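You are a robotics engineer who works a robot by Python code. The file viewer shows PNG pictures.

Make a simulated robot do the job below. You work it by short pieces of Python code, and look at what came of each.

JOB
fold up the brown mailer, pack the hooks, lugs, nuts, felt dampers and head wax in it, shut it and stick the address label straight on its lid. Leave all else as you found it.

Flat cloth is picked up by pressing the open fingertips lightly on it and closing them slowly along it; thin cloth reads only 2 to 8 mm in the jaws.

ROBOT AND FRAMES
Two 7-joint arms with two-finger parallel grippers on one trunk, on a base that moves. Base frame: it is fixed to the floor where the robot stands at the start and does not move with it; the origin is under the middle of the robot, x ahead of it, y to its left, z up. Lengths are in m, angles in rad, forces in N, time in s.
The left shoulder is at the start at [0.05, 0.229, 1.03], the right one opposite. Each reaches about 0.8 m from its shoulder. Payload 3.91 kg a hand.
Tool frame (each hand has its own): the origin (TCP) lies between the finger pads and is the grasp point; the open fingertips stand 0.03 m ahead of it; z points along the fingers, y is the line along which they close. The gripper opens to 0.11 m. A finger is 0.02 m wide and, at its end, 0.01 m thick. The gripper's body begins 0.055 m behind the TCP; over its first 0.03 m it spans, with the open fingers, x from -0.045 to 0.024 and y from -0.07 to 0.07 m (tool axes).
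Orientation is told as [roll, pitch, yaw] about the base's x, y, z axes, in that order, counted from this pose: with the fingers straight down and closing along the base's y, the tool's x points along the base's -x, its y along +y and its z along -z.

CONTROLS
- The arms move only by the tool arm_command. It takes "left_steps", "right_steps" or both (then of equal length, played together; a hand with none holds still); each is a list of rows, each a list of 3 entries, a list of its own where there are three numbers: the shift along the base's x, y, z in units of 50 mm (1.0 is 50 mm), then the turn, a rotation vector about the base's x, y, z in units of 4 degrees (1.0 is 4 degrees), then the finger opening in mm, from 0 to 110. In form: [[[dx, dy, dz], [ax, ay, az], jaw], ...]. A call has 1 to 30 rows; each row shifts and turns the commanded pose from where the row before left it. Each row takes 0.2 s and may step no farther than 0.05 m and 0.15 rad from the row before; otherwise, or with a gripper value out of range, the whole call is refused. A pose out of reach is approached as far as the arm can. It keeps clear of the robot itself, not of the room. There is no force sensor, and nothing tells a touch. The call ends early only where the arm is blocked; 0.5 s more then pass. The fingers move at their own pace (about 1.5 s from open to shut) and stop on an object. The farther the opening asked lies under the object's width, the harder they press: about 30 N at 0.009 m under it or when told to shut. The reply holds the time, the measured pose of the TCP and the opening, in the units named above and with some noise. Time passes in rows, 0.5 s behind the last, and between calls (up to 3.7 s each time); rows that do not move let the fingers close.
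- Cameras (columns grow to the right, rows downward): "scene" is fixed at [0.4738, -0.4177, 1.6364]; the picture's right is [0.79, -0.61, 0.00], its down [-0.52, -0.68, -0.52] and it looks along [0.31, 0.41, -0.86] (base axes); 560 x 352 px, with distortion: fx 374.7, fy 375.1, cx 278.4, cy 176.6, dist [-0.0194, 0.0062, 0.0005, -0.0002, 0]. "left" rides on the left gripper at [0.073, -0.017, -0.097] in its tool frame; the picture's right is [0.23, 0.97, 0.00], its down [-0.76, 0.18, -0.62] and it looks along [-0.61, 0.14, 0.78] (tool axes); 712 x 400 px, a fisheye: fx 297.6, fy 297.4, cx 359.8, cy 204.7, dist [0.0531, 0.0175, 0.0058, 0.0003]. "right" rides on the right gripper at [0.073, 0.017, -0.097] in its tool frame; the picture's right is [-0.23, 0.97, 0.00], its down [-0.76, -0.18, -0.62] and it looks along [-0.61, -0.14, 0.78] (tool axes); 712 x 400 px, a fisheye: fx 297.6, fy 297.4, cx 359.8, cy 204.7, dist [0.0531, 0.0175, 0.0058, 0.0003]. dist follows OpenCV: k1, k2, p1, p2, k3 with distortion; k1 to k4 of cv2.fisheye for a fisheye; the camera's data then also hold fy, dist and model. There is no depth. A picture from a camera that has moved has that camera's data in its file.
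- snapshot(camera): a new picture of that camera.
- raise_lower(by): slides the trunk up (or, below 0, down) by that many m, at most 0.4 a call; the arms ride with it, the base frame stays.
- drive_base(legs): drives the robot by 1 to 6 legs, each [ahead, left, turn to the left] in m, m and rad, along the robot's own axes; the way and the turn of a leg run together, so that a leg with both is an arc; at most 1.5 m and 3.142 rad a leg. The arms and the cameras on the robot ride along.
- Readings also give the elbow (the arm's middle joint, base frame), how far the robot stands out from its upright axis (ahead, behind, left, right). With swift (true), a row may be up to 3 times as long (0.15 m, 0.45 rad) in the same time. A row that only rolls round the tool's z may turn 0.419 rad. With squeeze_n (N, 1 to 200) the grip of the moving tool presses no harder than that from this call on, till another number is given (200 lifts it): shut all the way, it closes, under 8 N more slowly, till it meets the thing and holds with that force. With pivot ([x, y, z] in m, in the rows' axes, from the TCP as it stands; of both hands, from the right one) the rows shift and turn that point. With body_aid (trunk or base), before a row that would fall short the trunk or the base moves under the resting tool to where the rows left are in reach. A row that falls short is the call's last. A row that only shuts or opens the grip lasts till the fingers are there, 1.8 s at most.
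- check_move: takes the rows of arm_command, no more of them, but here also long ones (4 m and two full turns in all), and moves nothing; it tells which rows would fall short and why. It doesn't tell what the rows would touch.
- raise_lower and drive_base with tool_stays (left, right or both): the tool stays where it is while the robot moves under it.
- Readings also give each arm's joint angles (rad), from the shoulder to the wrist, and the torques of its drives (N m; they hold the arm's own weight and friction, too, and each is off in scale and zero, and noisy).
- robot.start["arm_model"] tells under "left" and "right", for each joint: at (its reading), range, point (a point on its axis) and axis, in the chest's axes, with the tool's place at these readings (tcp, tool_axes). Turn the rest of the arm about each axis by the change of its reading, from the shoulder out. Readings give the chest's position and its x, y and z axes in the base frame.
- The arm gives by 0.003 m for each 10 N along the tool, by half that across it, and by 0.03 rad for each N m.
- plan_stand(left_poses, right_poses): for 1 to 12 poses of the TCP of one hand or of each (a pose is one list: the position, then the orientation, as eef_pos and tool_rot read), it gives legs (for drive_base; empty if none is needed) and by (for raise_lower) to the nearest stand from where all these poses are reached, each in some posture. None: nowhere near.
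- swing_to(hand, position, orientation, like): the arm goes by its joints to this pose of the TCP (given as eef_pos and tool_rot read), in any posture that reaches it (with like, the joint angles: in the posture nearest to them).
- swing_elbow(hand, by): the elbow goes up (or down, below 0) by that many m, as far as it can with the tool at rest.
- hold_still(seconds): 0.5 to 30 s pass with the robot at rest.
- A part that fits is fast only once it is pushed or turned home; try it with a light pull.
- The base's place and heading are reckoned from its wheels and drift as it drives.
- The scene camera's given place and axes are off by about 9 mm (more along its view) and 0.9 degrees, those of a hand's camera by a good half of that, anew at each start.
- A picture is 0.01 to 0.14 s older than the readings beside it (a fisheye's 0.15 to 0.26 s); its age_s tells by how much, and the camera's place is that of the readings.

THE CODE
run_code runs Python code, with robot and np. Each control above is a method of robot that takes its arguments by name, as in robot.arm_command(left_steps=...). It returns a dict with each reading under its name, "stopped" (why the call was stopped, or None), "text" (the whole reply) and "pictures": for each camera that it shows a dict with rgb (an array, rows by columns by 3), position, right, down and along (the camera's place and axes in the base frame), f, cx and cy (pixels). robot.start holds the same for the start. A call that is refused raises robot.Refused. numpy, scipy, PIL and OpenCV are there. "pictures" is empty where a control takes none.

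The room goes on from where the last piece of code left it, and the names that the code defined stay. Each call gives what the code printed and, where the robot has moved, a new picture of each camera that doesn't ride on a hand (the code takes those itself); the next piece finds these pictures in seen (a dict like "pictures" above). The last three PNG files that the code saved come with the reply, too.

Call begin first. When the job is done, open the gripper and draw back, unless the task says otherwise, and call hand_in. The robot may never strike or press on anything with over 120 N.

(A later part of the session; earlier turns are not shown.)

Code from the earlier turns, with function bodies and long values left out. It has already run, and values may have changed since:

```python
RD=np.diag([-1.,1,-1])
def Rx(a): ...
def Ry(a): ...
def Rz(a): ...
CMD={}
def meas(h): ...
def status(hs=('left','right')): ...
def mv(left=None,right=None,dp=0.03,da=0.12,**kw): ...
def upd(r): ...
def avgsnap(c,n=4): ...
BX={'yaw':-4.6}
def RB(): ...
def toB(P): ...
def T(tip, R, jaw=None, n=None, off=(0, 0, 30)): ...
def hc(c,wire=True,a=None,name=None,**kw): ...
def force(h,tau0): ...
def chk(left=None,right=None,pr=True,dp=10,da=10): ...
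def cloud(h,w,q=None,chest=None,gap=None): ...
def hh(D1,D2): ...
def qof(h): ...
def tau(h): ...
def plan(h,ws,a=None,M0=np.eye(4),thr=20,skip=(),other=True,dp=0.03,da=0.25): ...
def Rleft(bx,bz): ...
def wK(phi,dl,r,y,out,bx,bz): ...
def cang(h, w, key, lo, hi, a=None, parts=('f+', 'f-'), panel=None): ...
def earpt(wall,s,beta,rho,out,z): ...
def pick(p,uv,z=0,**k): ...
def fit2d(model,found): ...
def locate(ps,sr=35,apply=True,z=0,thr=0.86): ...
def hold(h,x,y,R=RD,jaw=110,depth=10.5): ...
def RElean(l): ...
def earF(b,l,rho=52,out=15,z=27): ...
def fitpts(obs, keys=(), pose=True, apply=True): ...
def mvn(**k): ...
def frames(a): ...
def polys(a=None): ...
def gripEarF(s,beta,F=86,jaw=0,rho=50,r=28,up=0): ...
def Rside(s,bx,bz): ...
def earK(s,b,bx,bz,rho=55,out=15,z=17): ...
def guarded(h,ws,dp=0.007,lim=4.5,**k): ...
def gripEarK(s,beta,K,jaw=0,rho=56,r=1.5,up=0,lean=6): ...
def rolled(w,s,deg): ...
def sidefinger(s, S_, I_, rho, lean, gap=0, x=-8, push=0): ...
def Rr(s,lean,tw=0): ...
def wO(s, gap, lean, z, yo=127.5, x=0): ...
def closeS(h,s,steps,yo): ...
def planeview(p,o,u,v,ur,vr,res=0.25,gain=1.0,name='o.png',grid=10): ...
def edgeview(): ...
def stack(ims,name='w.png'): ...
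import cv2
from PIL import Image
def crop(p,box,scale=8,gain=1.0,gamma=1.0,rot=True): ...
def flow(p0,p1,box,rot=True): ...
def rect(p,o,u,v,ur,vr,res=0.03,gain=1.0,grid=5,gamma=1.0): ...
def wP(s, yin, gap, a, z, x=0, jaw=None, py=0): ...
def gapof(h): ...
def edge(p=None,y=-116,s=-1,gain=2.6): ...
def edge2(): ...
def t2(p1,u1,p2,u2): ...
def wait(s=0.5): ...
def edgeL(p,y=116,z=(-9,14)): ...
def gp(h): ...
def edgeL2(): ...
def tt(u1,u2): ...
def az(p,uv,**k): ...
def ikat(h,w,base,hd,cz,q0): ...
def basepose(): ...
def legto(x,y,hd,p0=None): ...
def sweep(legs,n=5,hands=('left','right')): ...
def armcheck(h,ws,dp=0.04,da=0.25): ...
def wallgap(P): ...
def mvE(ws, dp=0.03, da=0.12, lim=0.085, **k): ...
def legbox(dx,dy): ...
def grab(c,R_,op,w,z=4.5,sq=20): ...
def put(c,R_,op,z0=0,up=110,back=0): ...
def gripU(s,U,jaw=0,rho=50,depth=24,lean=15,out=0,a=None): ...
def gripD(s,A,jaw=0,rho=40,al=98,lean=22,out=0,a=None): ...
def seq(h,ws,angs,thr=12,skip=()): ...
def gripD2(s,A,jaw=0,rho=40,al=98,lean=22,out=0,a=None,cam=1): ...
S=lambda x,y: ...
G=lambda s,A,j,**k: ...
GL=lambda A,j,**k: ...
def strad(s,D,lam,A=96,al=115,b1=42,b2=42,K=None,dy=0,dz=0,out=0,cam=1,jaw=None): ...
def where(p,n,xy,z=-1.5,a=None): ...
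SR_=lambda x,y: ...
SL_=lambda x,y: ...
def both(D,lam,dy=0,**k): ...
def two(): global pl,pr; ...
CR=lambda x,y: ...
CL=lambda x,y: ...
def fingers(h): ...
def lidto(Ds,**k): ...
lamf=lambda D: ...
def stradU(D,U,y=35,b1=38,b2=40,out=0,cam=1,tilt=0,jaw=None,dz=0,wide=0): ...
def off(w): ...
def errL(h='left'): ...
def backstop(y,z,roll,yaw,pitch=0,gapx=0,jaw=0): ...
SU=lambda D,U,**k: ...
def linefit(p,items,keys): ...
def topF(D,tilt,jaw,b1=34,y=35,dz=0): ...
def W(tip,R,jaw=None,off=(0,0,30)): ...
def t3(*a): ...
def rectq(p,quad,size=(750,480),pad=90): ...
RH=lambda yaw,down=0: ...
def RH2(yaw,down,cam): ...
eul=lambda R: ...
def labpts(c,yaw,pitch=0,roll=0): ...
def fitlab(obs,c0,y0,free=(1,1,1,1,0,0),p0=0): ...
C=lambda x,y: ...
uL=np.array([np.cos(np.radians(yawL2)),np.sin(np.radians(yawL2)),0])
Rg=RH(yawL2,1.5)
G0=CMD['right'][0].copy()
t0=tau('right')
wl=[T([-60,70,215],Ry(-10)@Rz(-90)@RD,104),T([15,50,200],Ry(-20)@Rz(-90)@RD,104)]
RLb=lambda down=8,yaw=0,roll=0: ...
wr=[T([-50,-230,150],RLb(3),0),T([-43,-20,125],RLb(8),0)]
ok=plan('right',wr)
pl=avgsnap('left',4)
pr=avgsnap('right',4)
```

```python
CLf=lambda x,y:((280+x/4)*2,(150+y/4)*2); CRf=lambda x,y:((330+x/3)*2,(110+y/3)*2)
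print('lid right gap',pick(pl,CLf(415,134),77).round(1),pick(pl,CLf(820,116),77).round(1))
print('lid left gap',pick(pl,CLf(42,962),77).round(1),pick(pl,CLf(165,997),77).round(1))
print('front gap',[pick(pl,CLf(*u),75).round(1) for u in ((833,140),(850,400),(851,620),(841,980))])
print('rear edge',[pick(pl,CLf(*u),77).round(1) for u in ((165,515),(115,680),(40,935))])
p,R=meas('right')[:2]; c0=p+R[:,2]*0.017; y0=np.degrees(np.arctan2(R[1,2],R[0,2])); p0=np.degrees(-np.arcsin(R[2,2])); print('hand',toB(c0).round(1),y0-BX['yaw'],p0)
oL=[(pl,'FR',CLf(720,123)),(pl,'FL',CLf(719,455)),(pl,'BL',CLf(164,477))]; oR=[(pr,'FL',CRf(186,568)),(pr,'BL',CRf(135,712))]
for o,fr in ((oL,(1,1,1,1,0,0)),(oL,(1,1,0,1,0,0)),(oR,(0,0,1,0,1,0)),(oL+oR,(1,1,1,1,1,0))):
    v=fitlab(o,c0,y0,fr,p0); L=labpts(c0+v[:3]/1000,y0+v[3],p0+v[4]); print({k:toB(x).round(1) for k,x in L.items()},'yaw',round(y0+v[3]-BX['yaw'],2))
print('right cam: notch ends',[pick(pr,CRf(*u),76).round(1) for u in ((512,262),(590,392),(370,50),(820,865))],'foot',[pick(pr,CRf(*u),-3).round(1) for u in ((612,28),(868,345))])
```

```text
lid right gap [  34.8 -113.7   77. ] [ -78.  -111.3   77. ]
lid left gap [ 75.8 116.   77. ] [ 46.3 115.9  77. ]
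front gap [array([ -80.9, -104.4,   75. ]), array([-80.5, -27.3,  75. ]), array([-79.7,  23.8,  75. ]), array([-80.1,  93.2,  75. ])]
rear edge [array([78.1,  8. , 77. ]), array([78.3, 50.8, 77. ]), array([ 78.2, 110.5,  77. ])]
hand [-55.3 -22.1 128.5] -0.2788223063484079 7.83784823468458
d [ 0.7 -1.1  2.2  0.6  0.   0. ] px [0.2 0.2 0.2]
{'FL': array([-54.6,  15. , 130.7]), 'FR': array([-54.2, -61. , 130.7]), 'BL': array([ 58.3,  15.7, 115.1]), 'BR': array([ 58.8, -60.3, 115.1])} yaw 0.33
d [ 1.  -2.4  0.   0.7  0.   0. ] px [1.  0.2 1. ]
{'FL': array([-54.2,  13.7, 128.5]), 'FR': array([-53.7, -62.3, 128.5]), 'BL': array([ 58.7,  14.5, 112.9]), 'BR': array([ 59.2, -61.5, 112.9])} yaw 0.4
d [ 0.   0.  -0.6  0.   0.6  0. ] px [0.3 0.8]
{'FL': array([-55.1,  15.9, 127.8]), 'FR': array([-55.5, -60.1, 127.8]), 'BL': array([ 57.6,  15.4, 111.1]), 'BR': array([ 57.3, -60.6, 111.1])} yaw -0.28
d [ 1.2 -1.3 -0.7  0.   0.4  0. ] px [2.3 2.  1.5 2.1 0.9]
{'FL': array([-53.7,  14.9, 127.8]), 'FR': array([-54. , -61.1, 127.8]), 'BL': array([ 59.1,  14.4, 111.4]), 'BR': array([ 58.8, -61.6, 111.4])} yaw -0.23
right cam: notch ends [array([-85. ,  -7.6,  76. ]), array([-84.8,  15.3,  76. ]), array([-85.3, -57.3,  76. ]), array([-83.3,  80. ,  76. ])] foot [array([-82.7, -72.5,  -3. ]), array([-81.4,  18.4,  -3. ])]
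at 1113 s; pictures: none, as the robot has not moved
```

```python
LP=dict(x=-44.5,y=-15,yaw=-0.7)
lab=lambda z,down=8,jaw=0,back=0: T(np.array([LP['x'],LP['y'],z])-back*np.array([np.cos(np.radians(down)),0,-np.sin(np.radians(down))]),RLb(down,LP['yaw']),jaw)
print(chk(right=[lab(94),lab(86),lab(89,jaw=8,back=50)]))
mv(right=[lab(110),lab(95)],dp=0.008); status()
pl=avgsnap('left',4); pr=avgsnap('right',4)
Image.fromarray(crop(pl,(280,150,560,400),4,gain=1.4)).save('l.png')
Image.fromarray(crop(pr,(330,130,560,400),4,gain=1.2)).save('r.png')
```

```text
every row is in reach
True
left pos [0.6983 0.3568 0.9971] rpy [ 19.8   0.  -98.9] gap 0.0 err mm [0.  0.1 0. ] rerr [0. 0. 0.] 
    q [1.573, 0.304, -1.424, 1.29, 1.262, -1.492, -0.684] tau [16.16, -0.44, 6.06, 0.28, -0.21, 0.17, 0.01] elb [0.4727, 0.6175, 1.1363]
right pos [0.632  0.3068 0.8622] rpy [ 81.9   0.3 -99.6] gap 0.0 err mm [-0.2  0.6 -1. ] rerr [0.4 0.1 0.2] 
    q [1.133, 0.148, -1.866, 1.576, -0.295, -1.62, -2.8] tau [8.0, -1.7, 6.58, 2.1, -0.56, -0.23, -0.05] elb [0.4081, 0.0585, 0.9942]
t 1114.9 stopped None chest [0.0995, 0.3357, 1.1304]
at 1115 s; pictures: scene, l.png, r.png
```

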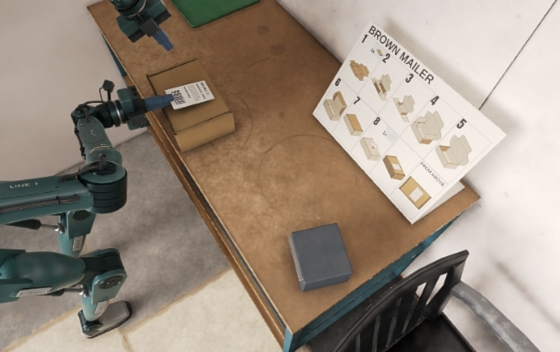

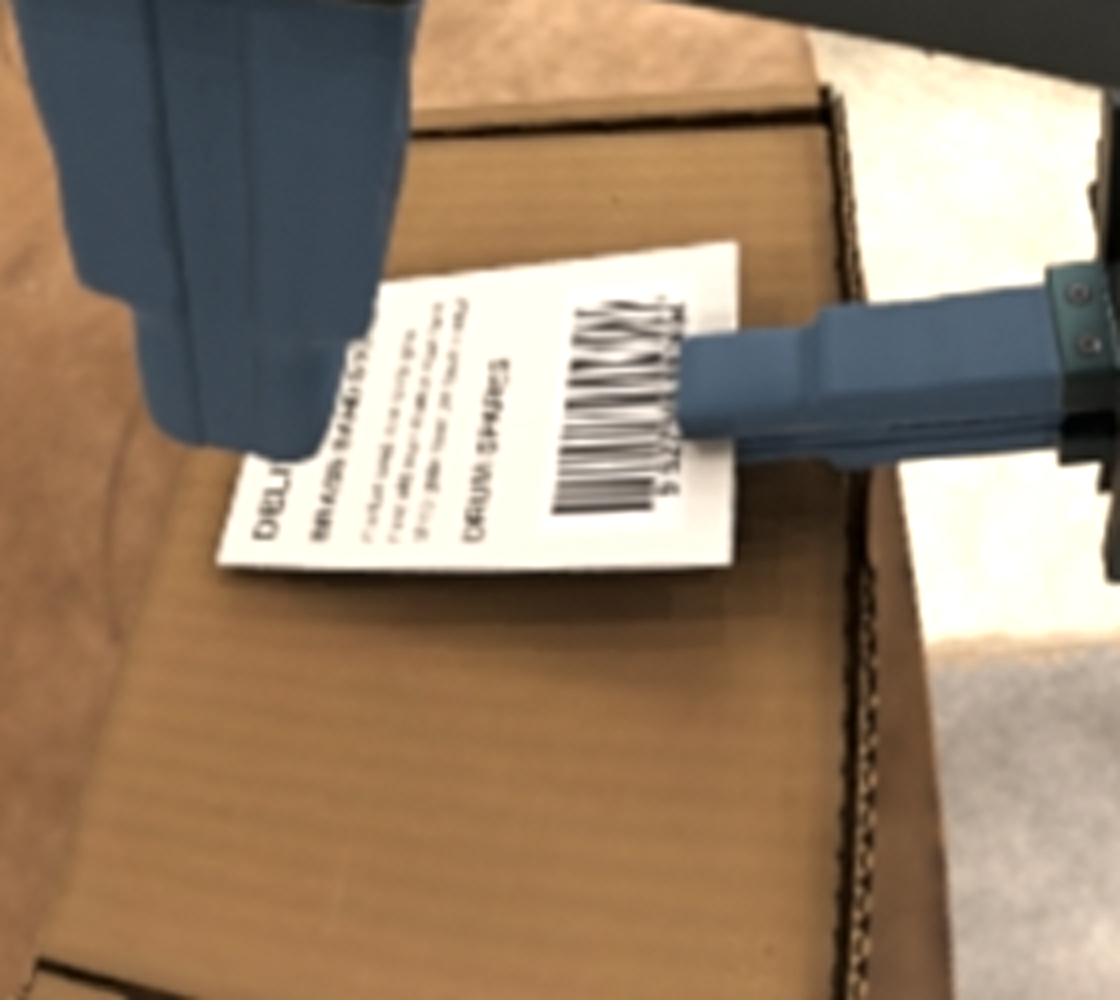

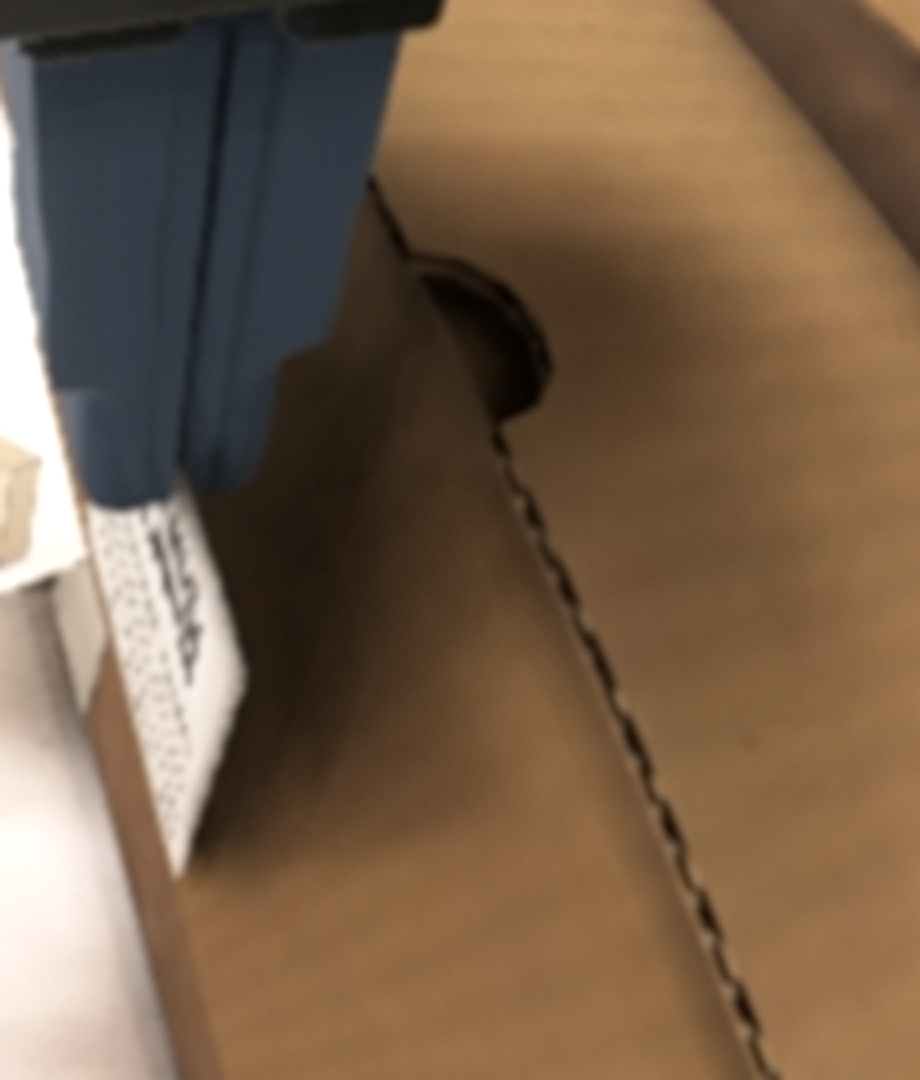

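```python
CRf=lambda x,y:((330+x/4)*2,(130+y/4)*2)
p,R=meas('right')[:2]; c0=p+R[:,2]*0.017; y0=np.degrees(np.arctan2(R[1,2],R[0,2])); p0=np.degrees(-np.arcsin(R[2,2])); print('hand',toB(c0).round(1),y0-BX['yaw'],p0)
oL=[(pl,'FR',CLf(738,241)),(pl,'FL',CLf(733,565)),(pl,'BL',CLf(216,565))]; oR=[(pr,'FL',CRf(248,680)),(pr,'BL',CRf(180,882))]
for o,fr in ((oL,(1,1,1,1,0,0)),(oL,(1,1,0,1,0,0)),(oR,(0,0,1,0,1,0))):
    v=fitlab(o,c0,y0,fr,p0); L=labpts(c0+v[:3]/1000,y0+v[3],p0+v[4]); print({k:toB(x).round(1) for k,x in L.items()},'yaw',round(y0+v[3]-BX['yaw'],2))
def zat(p,uv,x):
    a=pick(p,uv,0); b=pick(p,uv,60); t=(x-a[0])/(b[0]-a[0]); return (a+t*(b-a)).round(1)
print('rear edge of lid (right cam)',[zat(pr,CRf(*u),77) for u in ((178,925),(215,1070))])
print('front wall top',[zat(pr,CRf(*u),-81) for u in ((500,435),(765,1070))])
```

```text
hand [-57.7 -14.2  95.8] -0.4668175066382627 8.12418385027113
d [ 1.3 -1.   5.3  0.4  0.   0. ] px [0.2 0.2 0.1]
{'FL': array([-56.3,  23. , 101.1]), 'FR': array([-56.3, -53. , 101.1]), 'BL': array([56.6, 22.9, 85. ]), 'BR': array([ 56.5, -53.1,  85. ])} yaw -0.05
d [ 1.7 -3.7  0.   0.5  0.   0. ] px [1.4 0.9 2.1]
{'FL': array([-55.5,  20.4,  95.8]), 'FR': array([-55.4, -55.6,  95.8]), 'BL': array([57.4, 20.6, 79.7]), 'BR': array([ 57.5, -55.4,  79.7])} yaw 0.07
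d [0.  0.  0.1 0.  0.2 0. ] px [1.9 2.8]
{'FL': array([-57.4,  23.8,  95.9]), 'FR': array([-58. , -52.2,  95.9]), 'BL': array([55.4, 22.9, 79.5]), 'BR': array([ 54.8, -53.1,  79.5])} yaw -0.47
rear edge of lid (right cam) [array([77. , 30.2, 76.7]), array([77. , 60.1, 77. ])]
front wall top [array([-81. ,  13.5,  71.8]), array([-81. ,  75.4,  72.8])]
at 1115 s; pictures: none, as the robot has not moved
```

```python
RP=lambda t=30: Ry(-t)@Rz(-180)@RD
pres=lambda x,z,y=-17.5,jaw=34,t=30: T([x,y,z],RP(t),jaw,off=(-9,0,29.5))
wl=[T([30,25,185],Ry(-25)@Rz(-135)@RD,34),pres(48,125),pres(48,92)]
ok=plan('left',wl,thr=10); seq('left',wl+[pres(48,74)],[{}]*4,thr=10)
print(hh(cloud('left',pres(48,74),qof('left')),cloud('right',CMD['right'],qof('right'))))
if ok:
    mvE(wl[:2]); mvE(wl[2],dp=0.012)
pl=hc('left',wire=False); pr=avgsnap('right',3); Image.fromarray(crop(pr,(270,130,560,400),3,gain=1.2)).save('r.png'); status()
```

```text
every row is in reach
[ 30.  25. 185.] [ 1.59  0.23 -1.54  1.17  1.24 -1.33 -1.46] e0.000 m0.63 elb [-274.  239.  373.] wall 358 {}
[ 56. -17. 129.] [ 1.5   0.08 -1.61  1.01  1.12 -1.16 -2.19] e0.000 m0.48 elb [-267.  193.  344.] wall 400 {}
[ 56. -17.  96.] [ 1.43  0.07 -1.61  0.98  1.06 -1.12 -2.19] e0.000 m0.47 elb [-269.  190.  323.] wall 401 {}
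[ 56. -17.  78.] [ 1.4   0.06 -1.6   0.96  1.03 -1.1  -2.19] e0.000 m0.46 elb [-270.  187.  312.] wall 402 {'f+:D': 0, 'f-:D': 0}
(30, 'body', 'f+')
elbow gaps [396, 404, 422, 440, 457]
elbow gaps [462]
left pos [0.7488 0.2856 0.8837] rpy [ -0.1  29.8 170.4] gap 33.8 err mm [ 3.2  0.5 -2.3] rerr [ 0.1  0.2 -0.4] 
    q [1.471, 0.047, -1.689, 0.951, 1.138, -1.077, -2.19] tau [16.74, -0.86, 5.17, 0.08, -0.39, 0.34, -0.02] elb [0.4741, 0.5338, 1.0986]
right pos [0.6324 0.3065 0.8626] rpy [ 81.8   0.3 -99.7] gap 0.0 err mm [ 0.2  0.3 -0.6] rerr [0.3 0.2 0.1] 
    q [1.134, 0.148, -1.864, 1.578, -0.293, -1.62, -2.801] tau [7.78, -1.84, 6.42, 2.44, -0.73, -0.24, 0.04] elb [0.4139, 0.0576, 0.9955]
t 1121.1 stopped None chest [0.1006, 0.3362, 1.1291]
at 1121 s; pictures: scene, left.png, r.png
```

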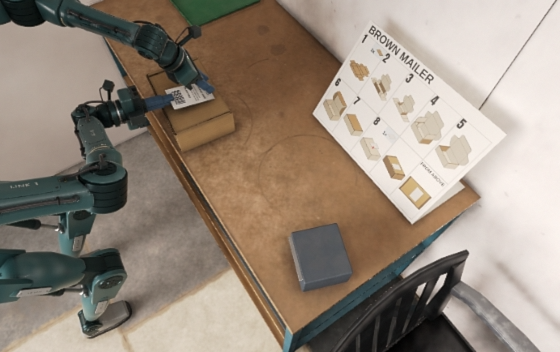

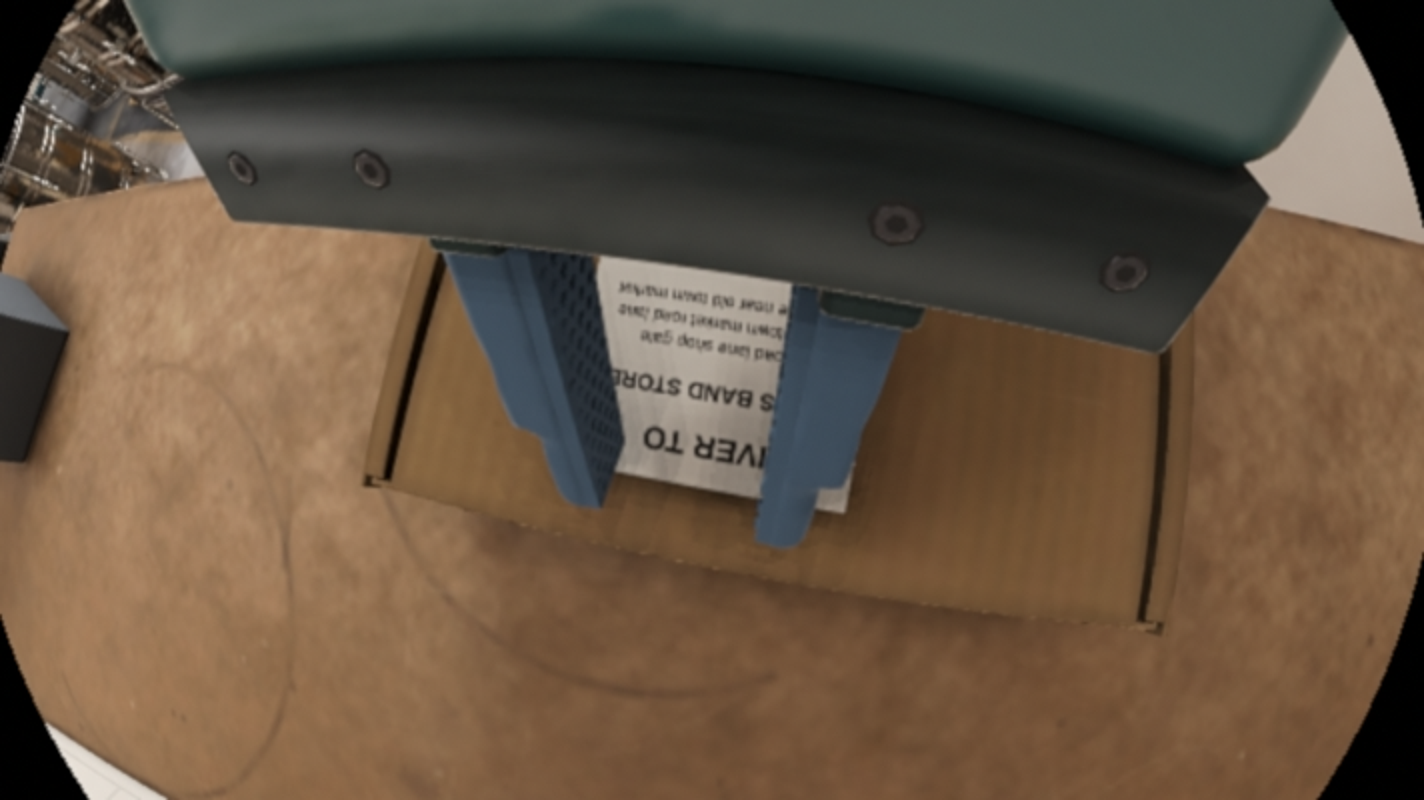

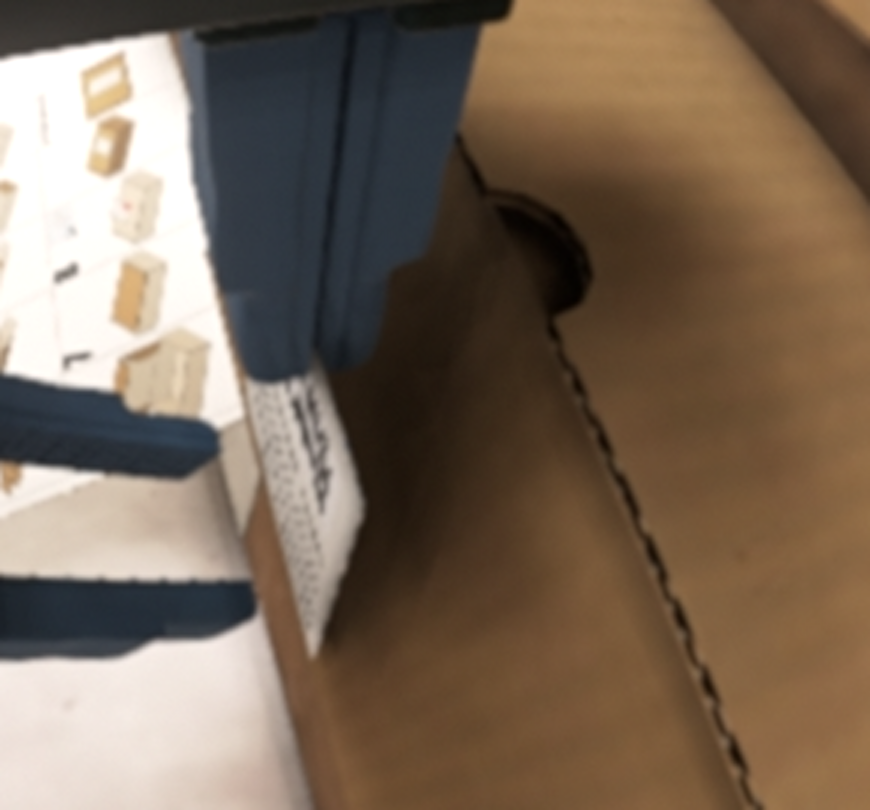

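```python
a,b=pick(pl,(620,471),79.5),pick(pl,(847,512),79.5); c,d=pick(pl,(365,485),76),pick(pl,(1160,632),76)
an=lambda a,b: np.degrees(np.arctan2(-(b[0]-a[0]),b[1]-a[1]))
print(a.round(1),b.round(1),an(a,b).round(2),c.round(1),d.round(1),an(c,d).round(2))
e,f=pick(pl,(388,478),76),pick(pl,(438,262),76); g,h_=pick(pl,(1145,618),76),pick(pl,(1165,360),76); print(e.round(1),f.round(1),g.round(1),h_.round(1))
Image.fromarray(rect(pl,[0,0,78],[0,-1,0],[1,0,0],(-135,135),(-10,95),res=0.2,grid=10,gain=1.3)).save('l.png')
```

```text
[ 55.  -40.1  79.5] [55.  20.5 79.5] 0.03 [  76.6 -122.2   76. ] [ 77. 121.  76.] -0.1
[  72.5 -113.9   76. ] [   2.6 -114.4   76. ] [ 73.3 114.7  76. ] [ -2.5 112.7  76. ]
at 1121 s; pictures: l.png
```

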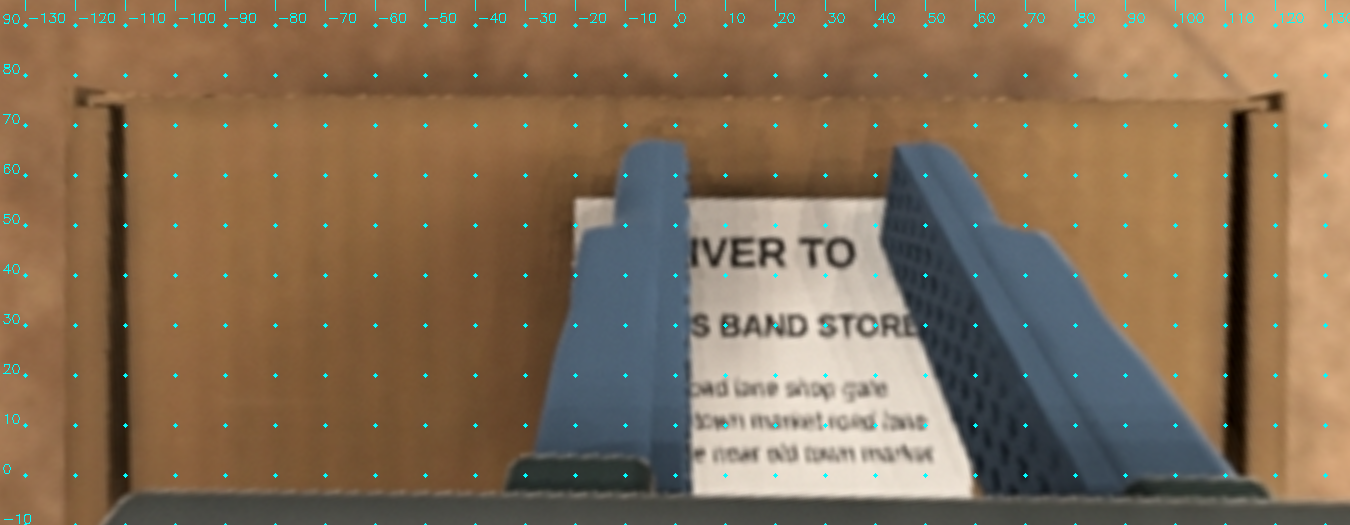

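```python
LP['y']=-17.5
mv(right=[lab(93,7.5),lab(90,6.5)],dp=0.002); print((RB().T@(meas('right')[0]-CMD['right'][0])*1e3).round(1))
mv(right=lab(88,6.5),dp=0.002); print((RB().T@(meas('right')[0]-CMD['right'][0])*1e3).round(1))
p1=avgsnap('right',3)
def corner(h='left'): p,R=meas(h)[:2]; return toB(p+R@np.array([-9,0,29.5])/1000).round(1)
mv(left=pres(44.5,84,-20),dp=0.004); t0=tau('left'); print(corner())
for z in (81,79,77.5,76,74.5,73):
    mv(left=pres(44.5,z,-20),dp=0.003); f=force('left',t0); c=corner(); print(z,f.round(1),c)
    if f[2]<-4.5: break
pl=hc('left',wire=False); pr=avgsnap('right',3)
Image.fromarray(np.hstack([crop(p1,(300,130,480,400),3,gain=1.3),crop(pr,(300,130,480,400),3,gain=1.3)])).save('r.png')
```

```text
[-0.3  0.  -1.5]
[ 0.3  0.5 -1.1]
[ 46.7 -19.9  81.9]
81 [-0.5 -0.4  0.8] [ 47.1 -20.9  79.2]
79 [ 0.  -0.5 -1.6] [ 46.8 -20.9  78.7]
77.5 [ 0.1 -0.5 -4.1] [ 46.7 -20.9  78.6]
76 [ 1.2 -1.  -7.4] [ 46.7 -20.9  78.5]
at 1126 s; pictures: scene, left.png, r.png
```

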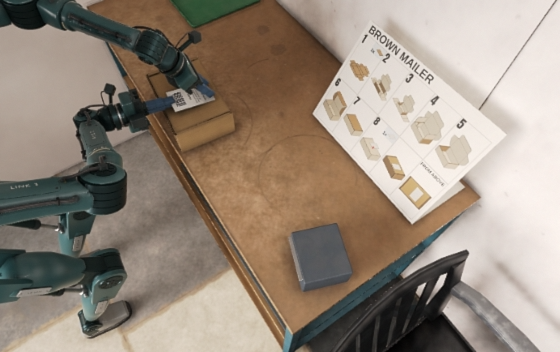

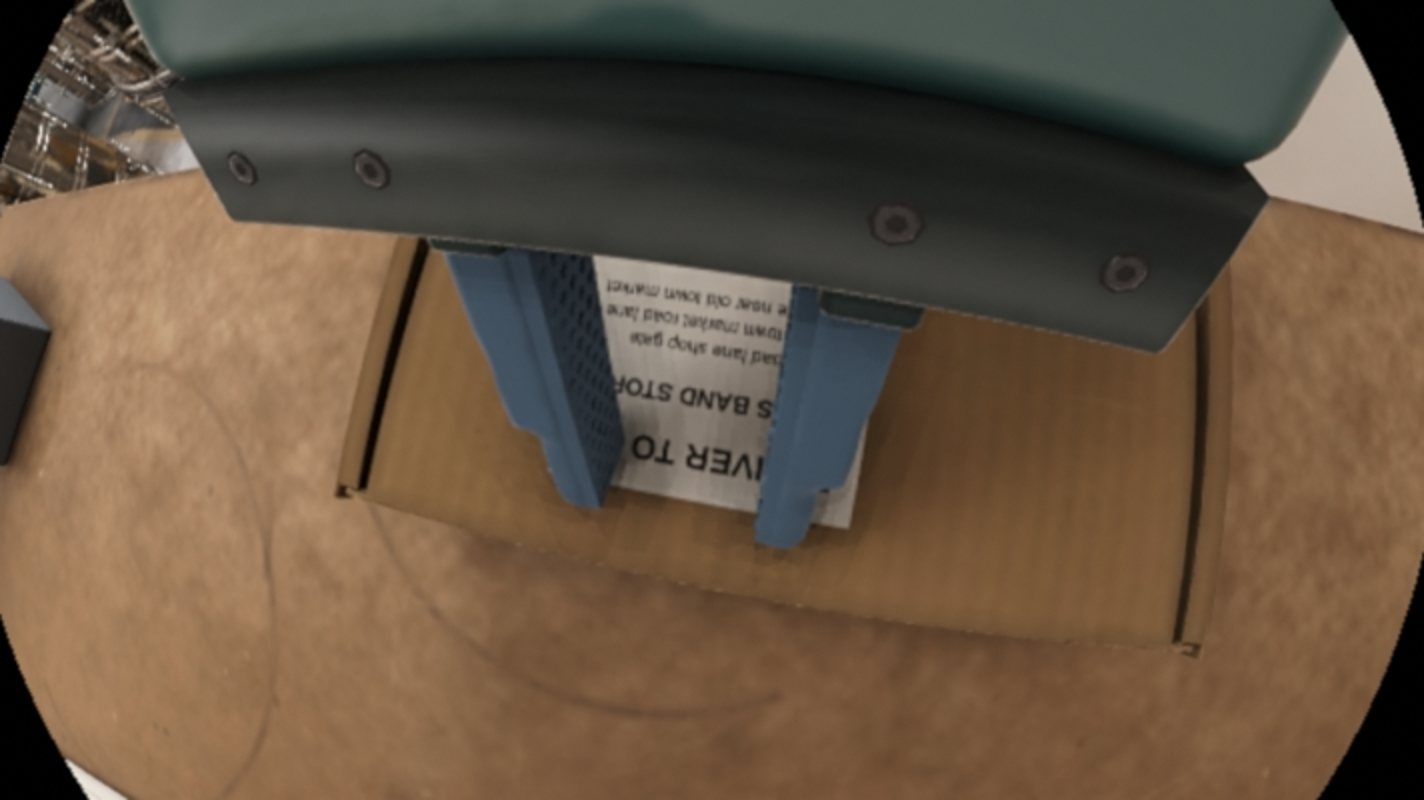

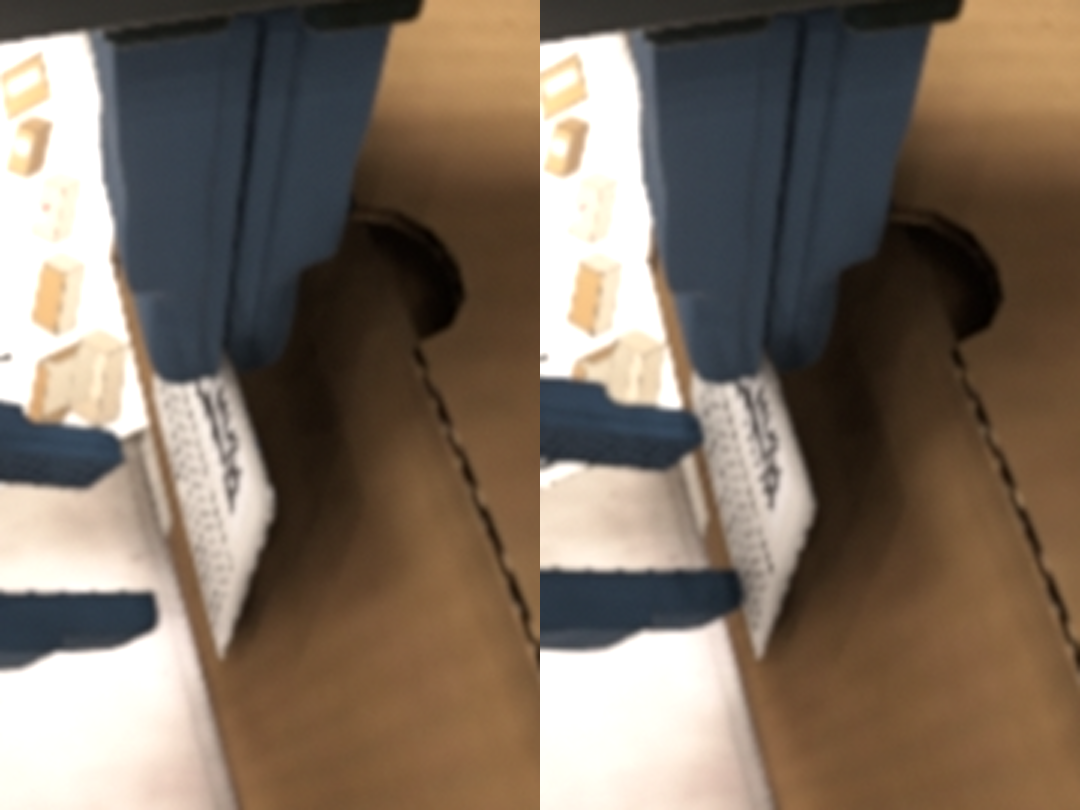

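```python
mv(right=lab(90,6.5,jaw=5),dp=0.002); print(gp('right'))
p1=avgsnap('right',3)
mv(right=[lab(90,6.5,jaw=5,back=8),lab(90,6.5,jaw=5,back=20)],dp=0.003)
p2=avgsnap('right',3)
mv(right=lab(98,6.5,jaw=5,back=60),dp=0.01)
pl=hc('left',wire=False); pr=avgsnap('right',3)
Image.fromarray(np.hstack([crop(p,(310,170,460,400),3,gain=1.3) for p in (p1,p2,pr)])).save('r.png'); print(force('left',t0).round(1),corner())
```

```text
3.9
[-1.4  0.  -4.4] [ 47.4 -20.5  77.8]
at 1130 s; pictures: scene, left.png, r.png
```

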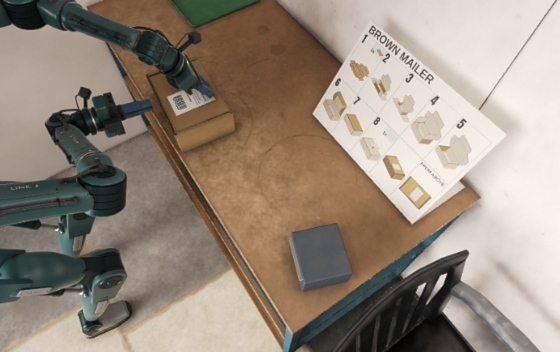

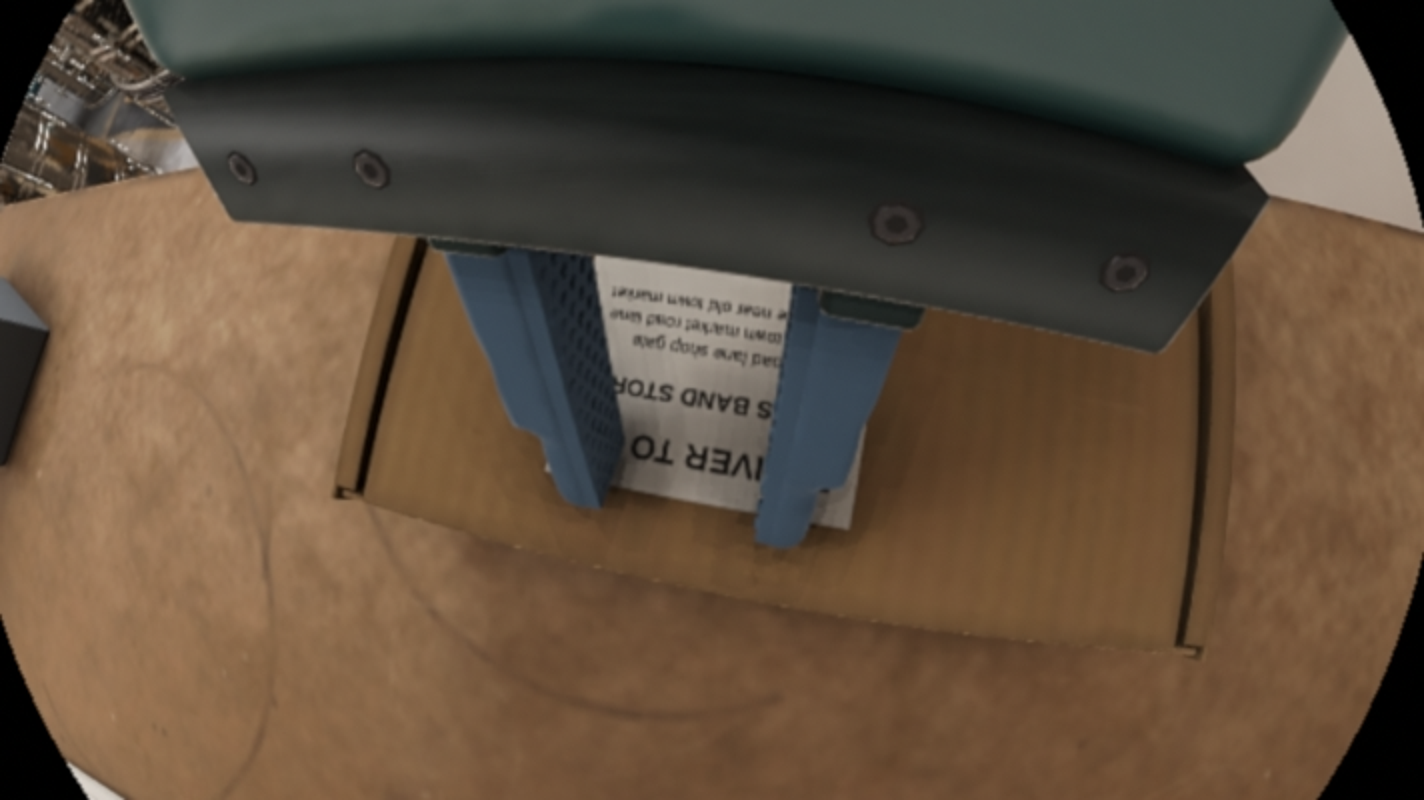

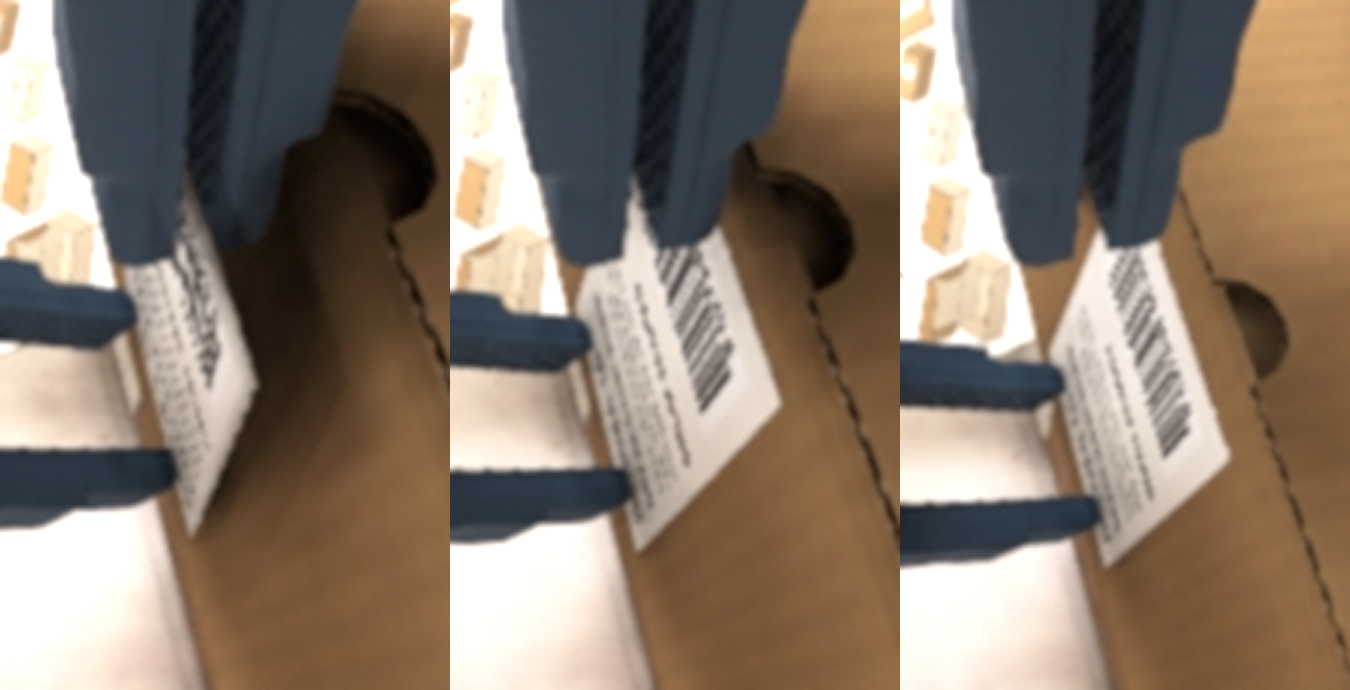

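```python
wr=[T([-150,-90,125],RLb(8),60),T([-130,-200,150],RLb(12),60)]
if plan('right',wr): mv(right=wr)
def dab(x,jaw,t=25,F=10,y=-20):
    c=corner(); mv(left=T(toB(CMD['left'][0]+CMD['left'][1]@np.array([-9,0,29.5])/1000)*[1,1,0]+[0,0,88],RB().T@CMD['left'][1],CMD['left'][2],off=(-9,0,29.5)),dp=0.006)
    mv(left=pres(x,88,y,jaw,t),dp=0.012); mv(left=pres(x,82,y,jaw,t),dp=0.004); t0=tau('left'); z=80; log=[]
    while z>67:
        mv(left=pres(x,z,y,jaw,t),dp=0.003); f=force('left',t0)[2]; c=corner(); log.append((z,round(float(f),1)))
        if f<-F+1.5 or c[2]-z>5: break
        z-=1.5
    upd(robot.hold_still(seconds=1.0)); print(x,jaw,log[-3:],c)
for x,jaw,t in ((0,0,25),(0,46,25),(42,46,28),(-45,46,20)):
    dab(x,jaw,t)
pl=hc('left',wire=False)
```

```text
1 [-135.  -66.  118.] ik 0.000 mg 0.03 {} 
2 [-150.  -90.  125.] ik 0.000 mg 0.00 {} 
3 [-145. -117.  131.] ik 0.000 mg 0.04 {} 
every row is in reach
0 0 [(74.0, -6.4), (72.5, -8.2), (71.0, -11.3)] [  3.1 -20.9  75.4]
0 46 [(80, -4.2), (78.5, -5.2), (77.0, -8.8)] [ -1.3 -20.1  75.3]
42 46 [(80, -5.2), (78.5, -7.3), (77.0, -10.1)] [ 42.  -20.3  75.9]
-45 46 [(75.5, -5.1), (74.0, -7.1), (72.5, -10.7)] [-44.9 -20.9  73.5]
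at 1156 s; pictures: scene, left.png
```

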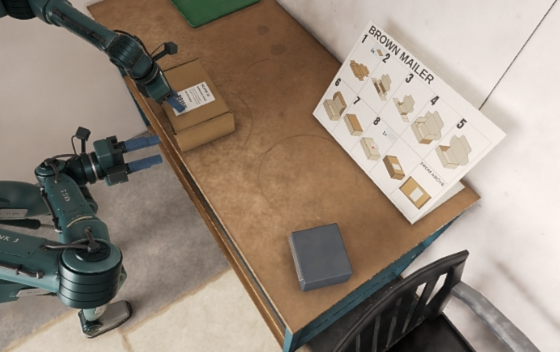

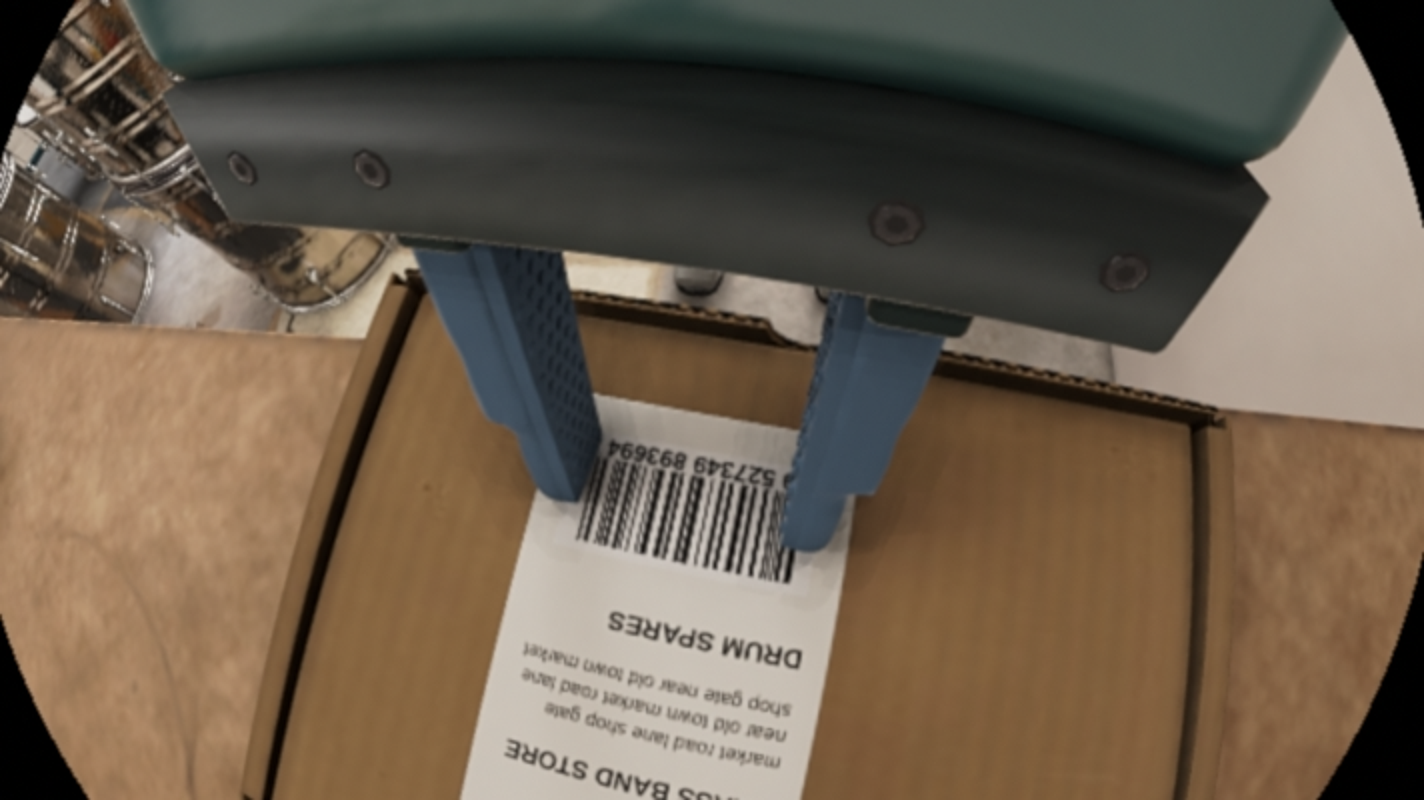

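```python
for x,jaw,t in ((-45,0,20),(-22,30,22),(22,30,26),(42,0,28)):
    dab(x,jaw,t)
# light brush test
def up(z=95): mv(left=T(toB(CMD['left'][0]+CMD['left'][1]@np.array([-9,0,29.5])/1000)*[1,1,0]+[0,0,z],RB().T@CMD['left'][1],CMD['left'][2],off=(-9,0,29.5)),dp=0.006)
up(); mv(left=pres(-30,92,-20,24,20),dp=0.012); mv(left=pres(-30,84,-20,24,20),dp=0.004); t0=tau('left'); z=82
while z>70:
    mv(left=pres(-30,z,-20,24,20),dp=0.003); f=force('left',t0); c=corner(); print(z,f.round(1),c)
    if f[2]<-2.5 and c[2]<76: break
    z-=1.2
pa=avgsnap('left',3)
mv(left=pres(-30,z,-25,24,20),dp=0.002); print(force('left',t0).round(1),corner())
pb=avgsnap('left',3); up()
m=lambda p: rect(p,[0,0,75],[0,-1,0],[1,0,0],(-135,135),(-85,45),res=0.25,grid=10,gain=1.3)
Image.fromarray(np.vstack([m(pa),m(pb)])).save('l.png')
```

```text
-45 0 [(75.5, -6.7), (74.0, -8.3), (72.5, -11.7)] [-46.3 -20.   73.3]
-22 30 [(77.0, -6.4), (75.5, -6.9), (74.0, -10.7)] [-21.3 -19.3  75.4]
22 30 [(80, -6.5), (78.5, -9.3)] [ 22.6 -20.7  77. ]
42 0 [(80, -4.9), (78.5, -8.5)] [ 41.8 -18.1  77.2]
82 [ 0.6 -0.5 -0.4] [-30.6 -20.1  78.5]
80.8 [ 1.1 -0.2 -0.6] [-29.7 -20.6  76.9]
79.6 [ 0.9 -0.2 -1.1] [-29.2 -20.5  75.4]
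78.39999999999999 [-0.6  0.5  0.1] [-30.5 -21.1  75.6]
77.19999999999999 [ 0.3 -0.  -2.4] [-30.5 -21.1  75.6]
75.99999999999999 [ 1.2 -1.  -6.3] [-30.6 -21.1  75.4]
[ 1.2 -3.1 -4.8] [-30.  -25.8  75.2]
at 1184 s; pictures: scene, l.png
```

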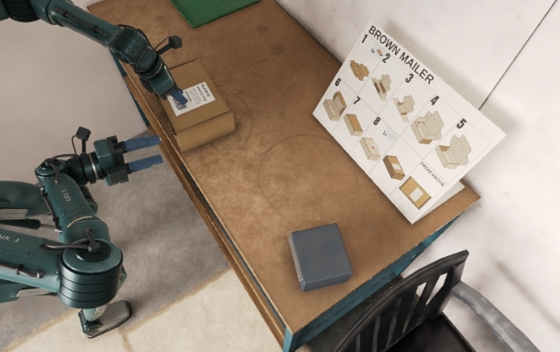

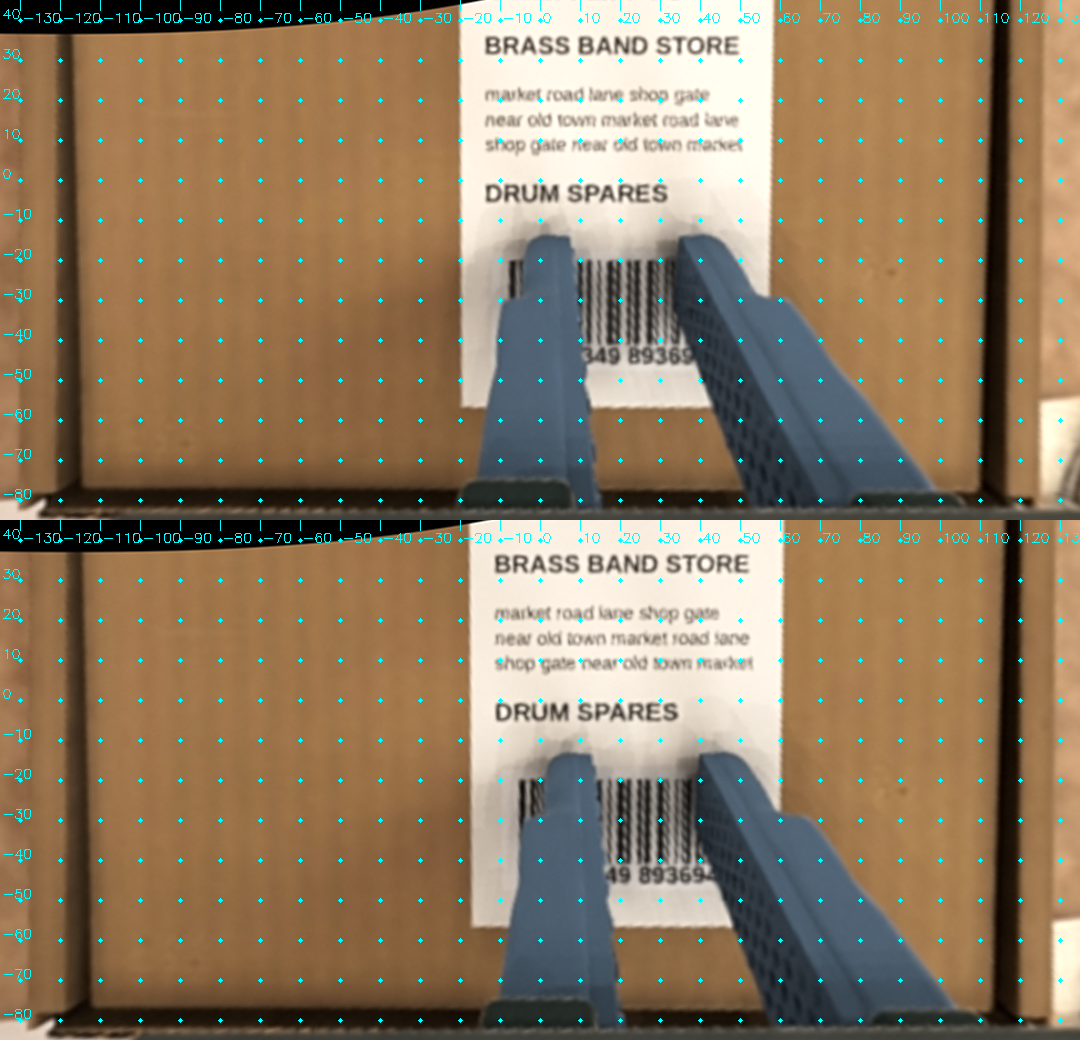

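```python
mvE([pres(-30,150,-10,60,20),T([-10,30,215],Ry(-15)@Rz(-130)@RD,108),T([-5,55,235],Ry(-12)@Rz(-90)@RD,108)])
pl0=avgsnap('left',3); pr0=avgsnap('right',3)
upd(robot.hold_still(seconds=25))
pl=hc('left',wire=False); pr=hc('right',wire=False)
Image.fromarray(rect(pl,[0,0,75],[0,-1,0],[1,0,0],(-140,140),(-100,100),res=0.25,grid=20,gain=1.3)).save('t.png')
d=lambda a,b: np.abs(cv2.GaussianBlur(np.asarray(a['rgb']).astype(np.float32),(0,0),1.5)-cv2.GaussianBlur(np.asarray(b['rgb']).astype(np.float32),(0,0),1.5)).max()
print(d(pl0,pl),d(pr0,pr)); status()
```

```text
elbow gaps [411, 408, 406, 405, 404, 404]
183.2336 58.55905
left pos [0.7044 0.3637 1.0258] rpy [ 12.1  -0.4 -99.3] gap 108.5 err mm [0. 0. 0.] rerr [0. 0. 0.] 
    q [1.555, 0.229, -1.257, 1.108, 1.272, -1.682, -0.833] tau [16.57, -0.29, 5.59, 1.07, -0.08, 0.11, 0.0] elb [0.476, 0.5919, 1.1348]
right pos [0.521 0.138 0.919] rpy [ 77.9   0.3 -99. ] gap 59.8 err mm [0. 0. 0.] rerr [0. 0. 0.] 
    q [1.281, 0.792, -2.028, 2.344, -0.367, -1.707, -2.798] tau [5.99, 1.29, 5.63, 4.05, -0.7, -0.25, 0.05] elb [0.3373, -0.1214, 1.0592]
t 1215.2 stopped None chest [0.1001, 0.3362, 1.1326]
at 1215 s; pictures: scene, left.png, right.png, t.png
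```

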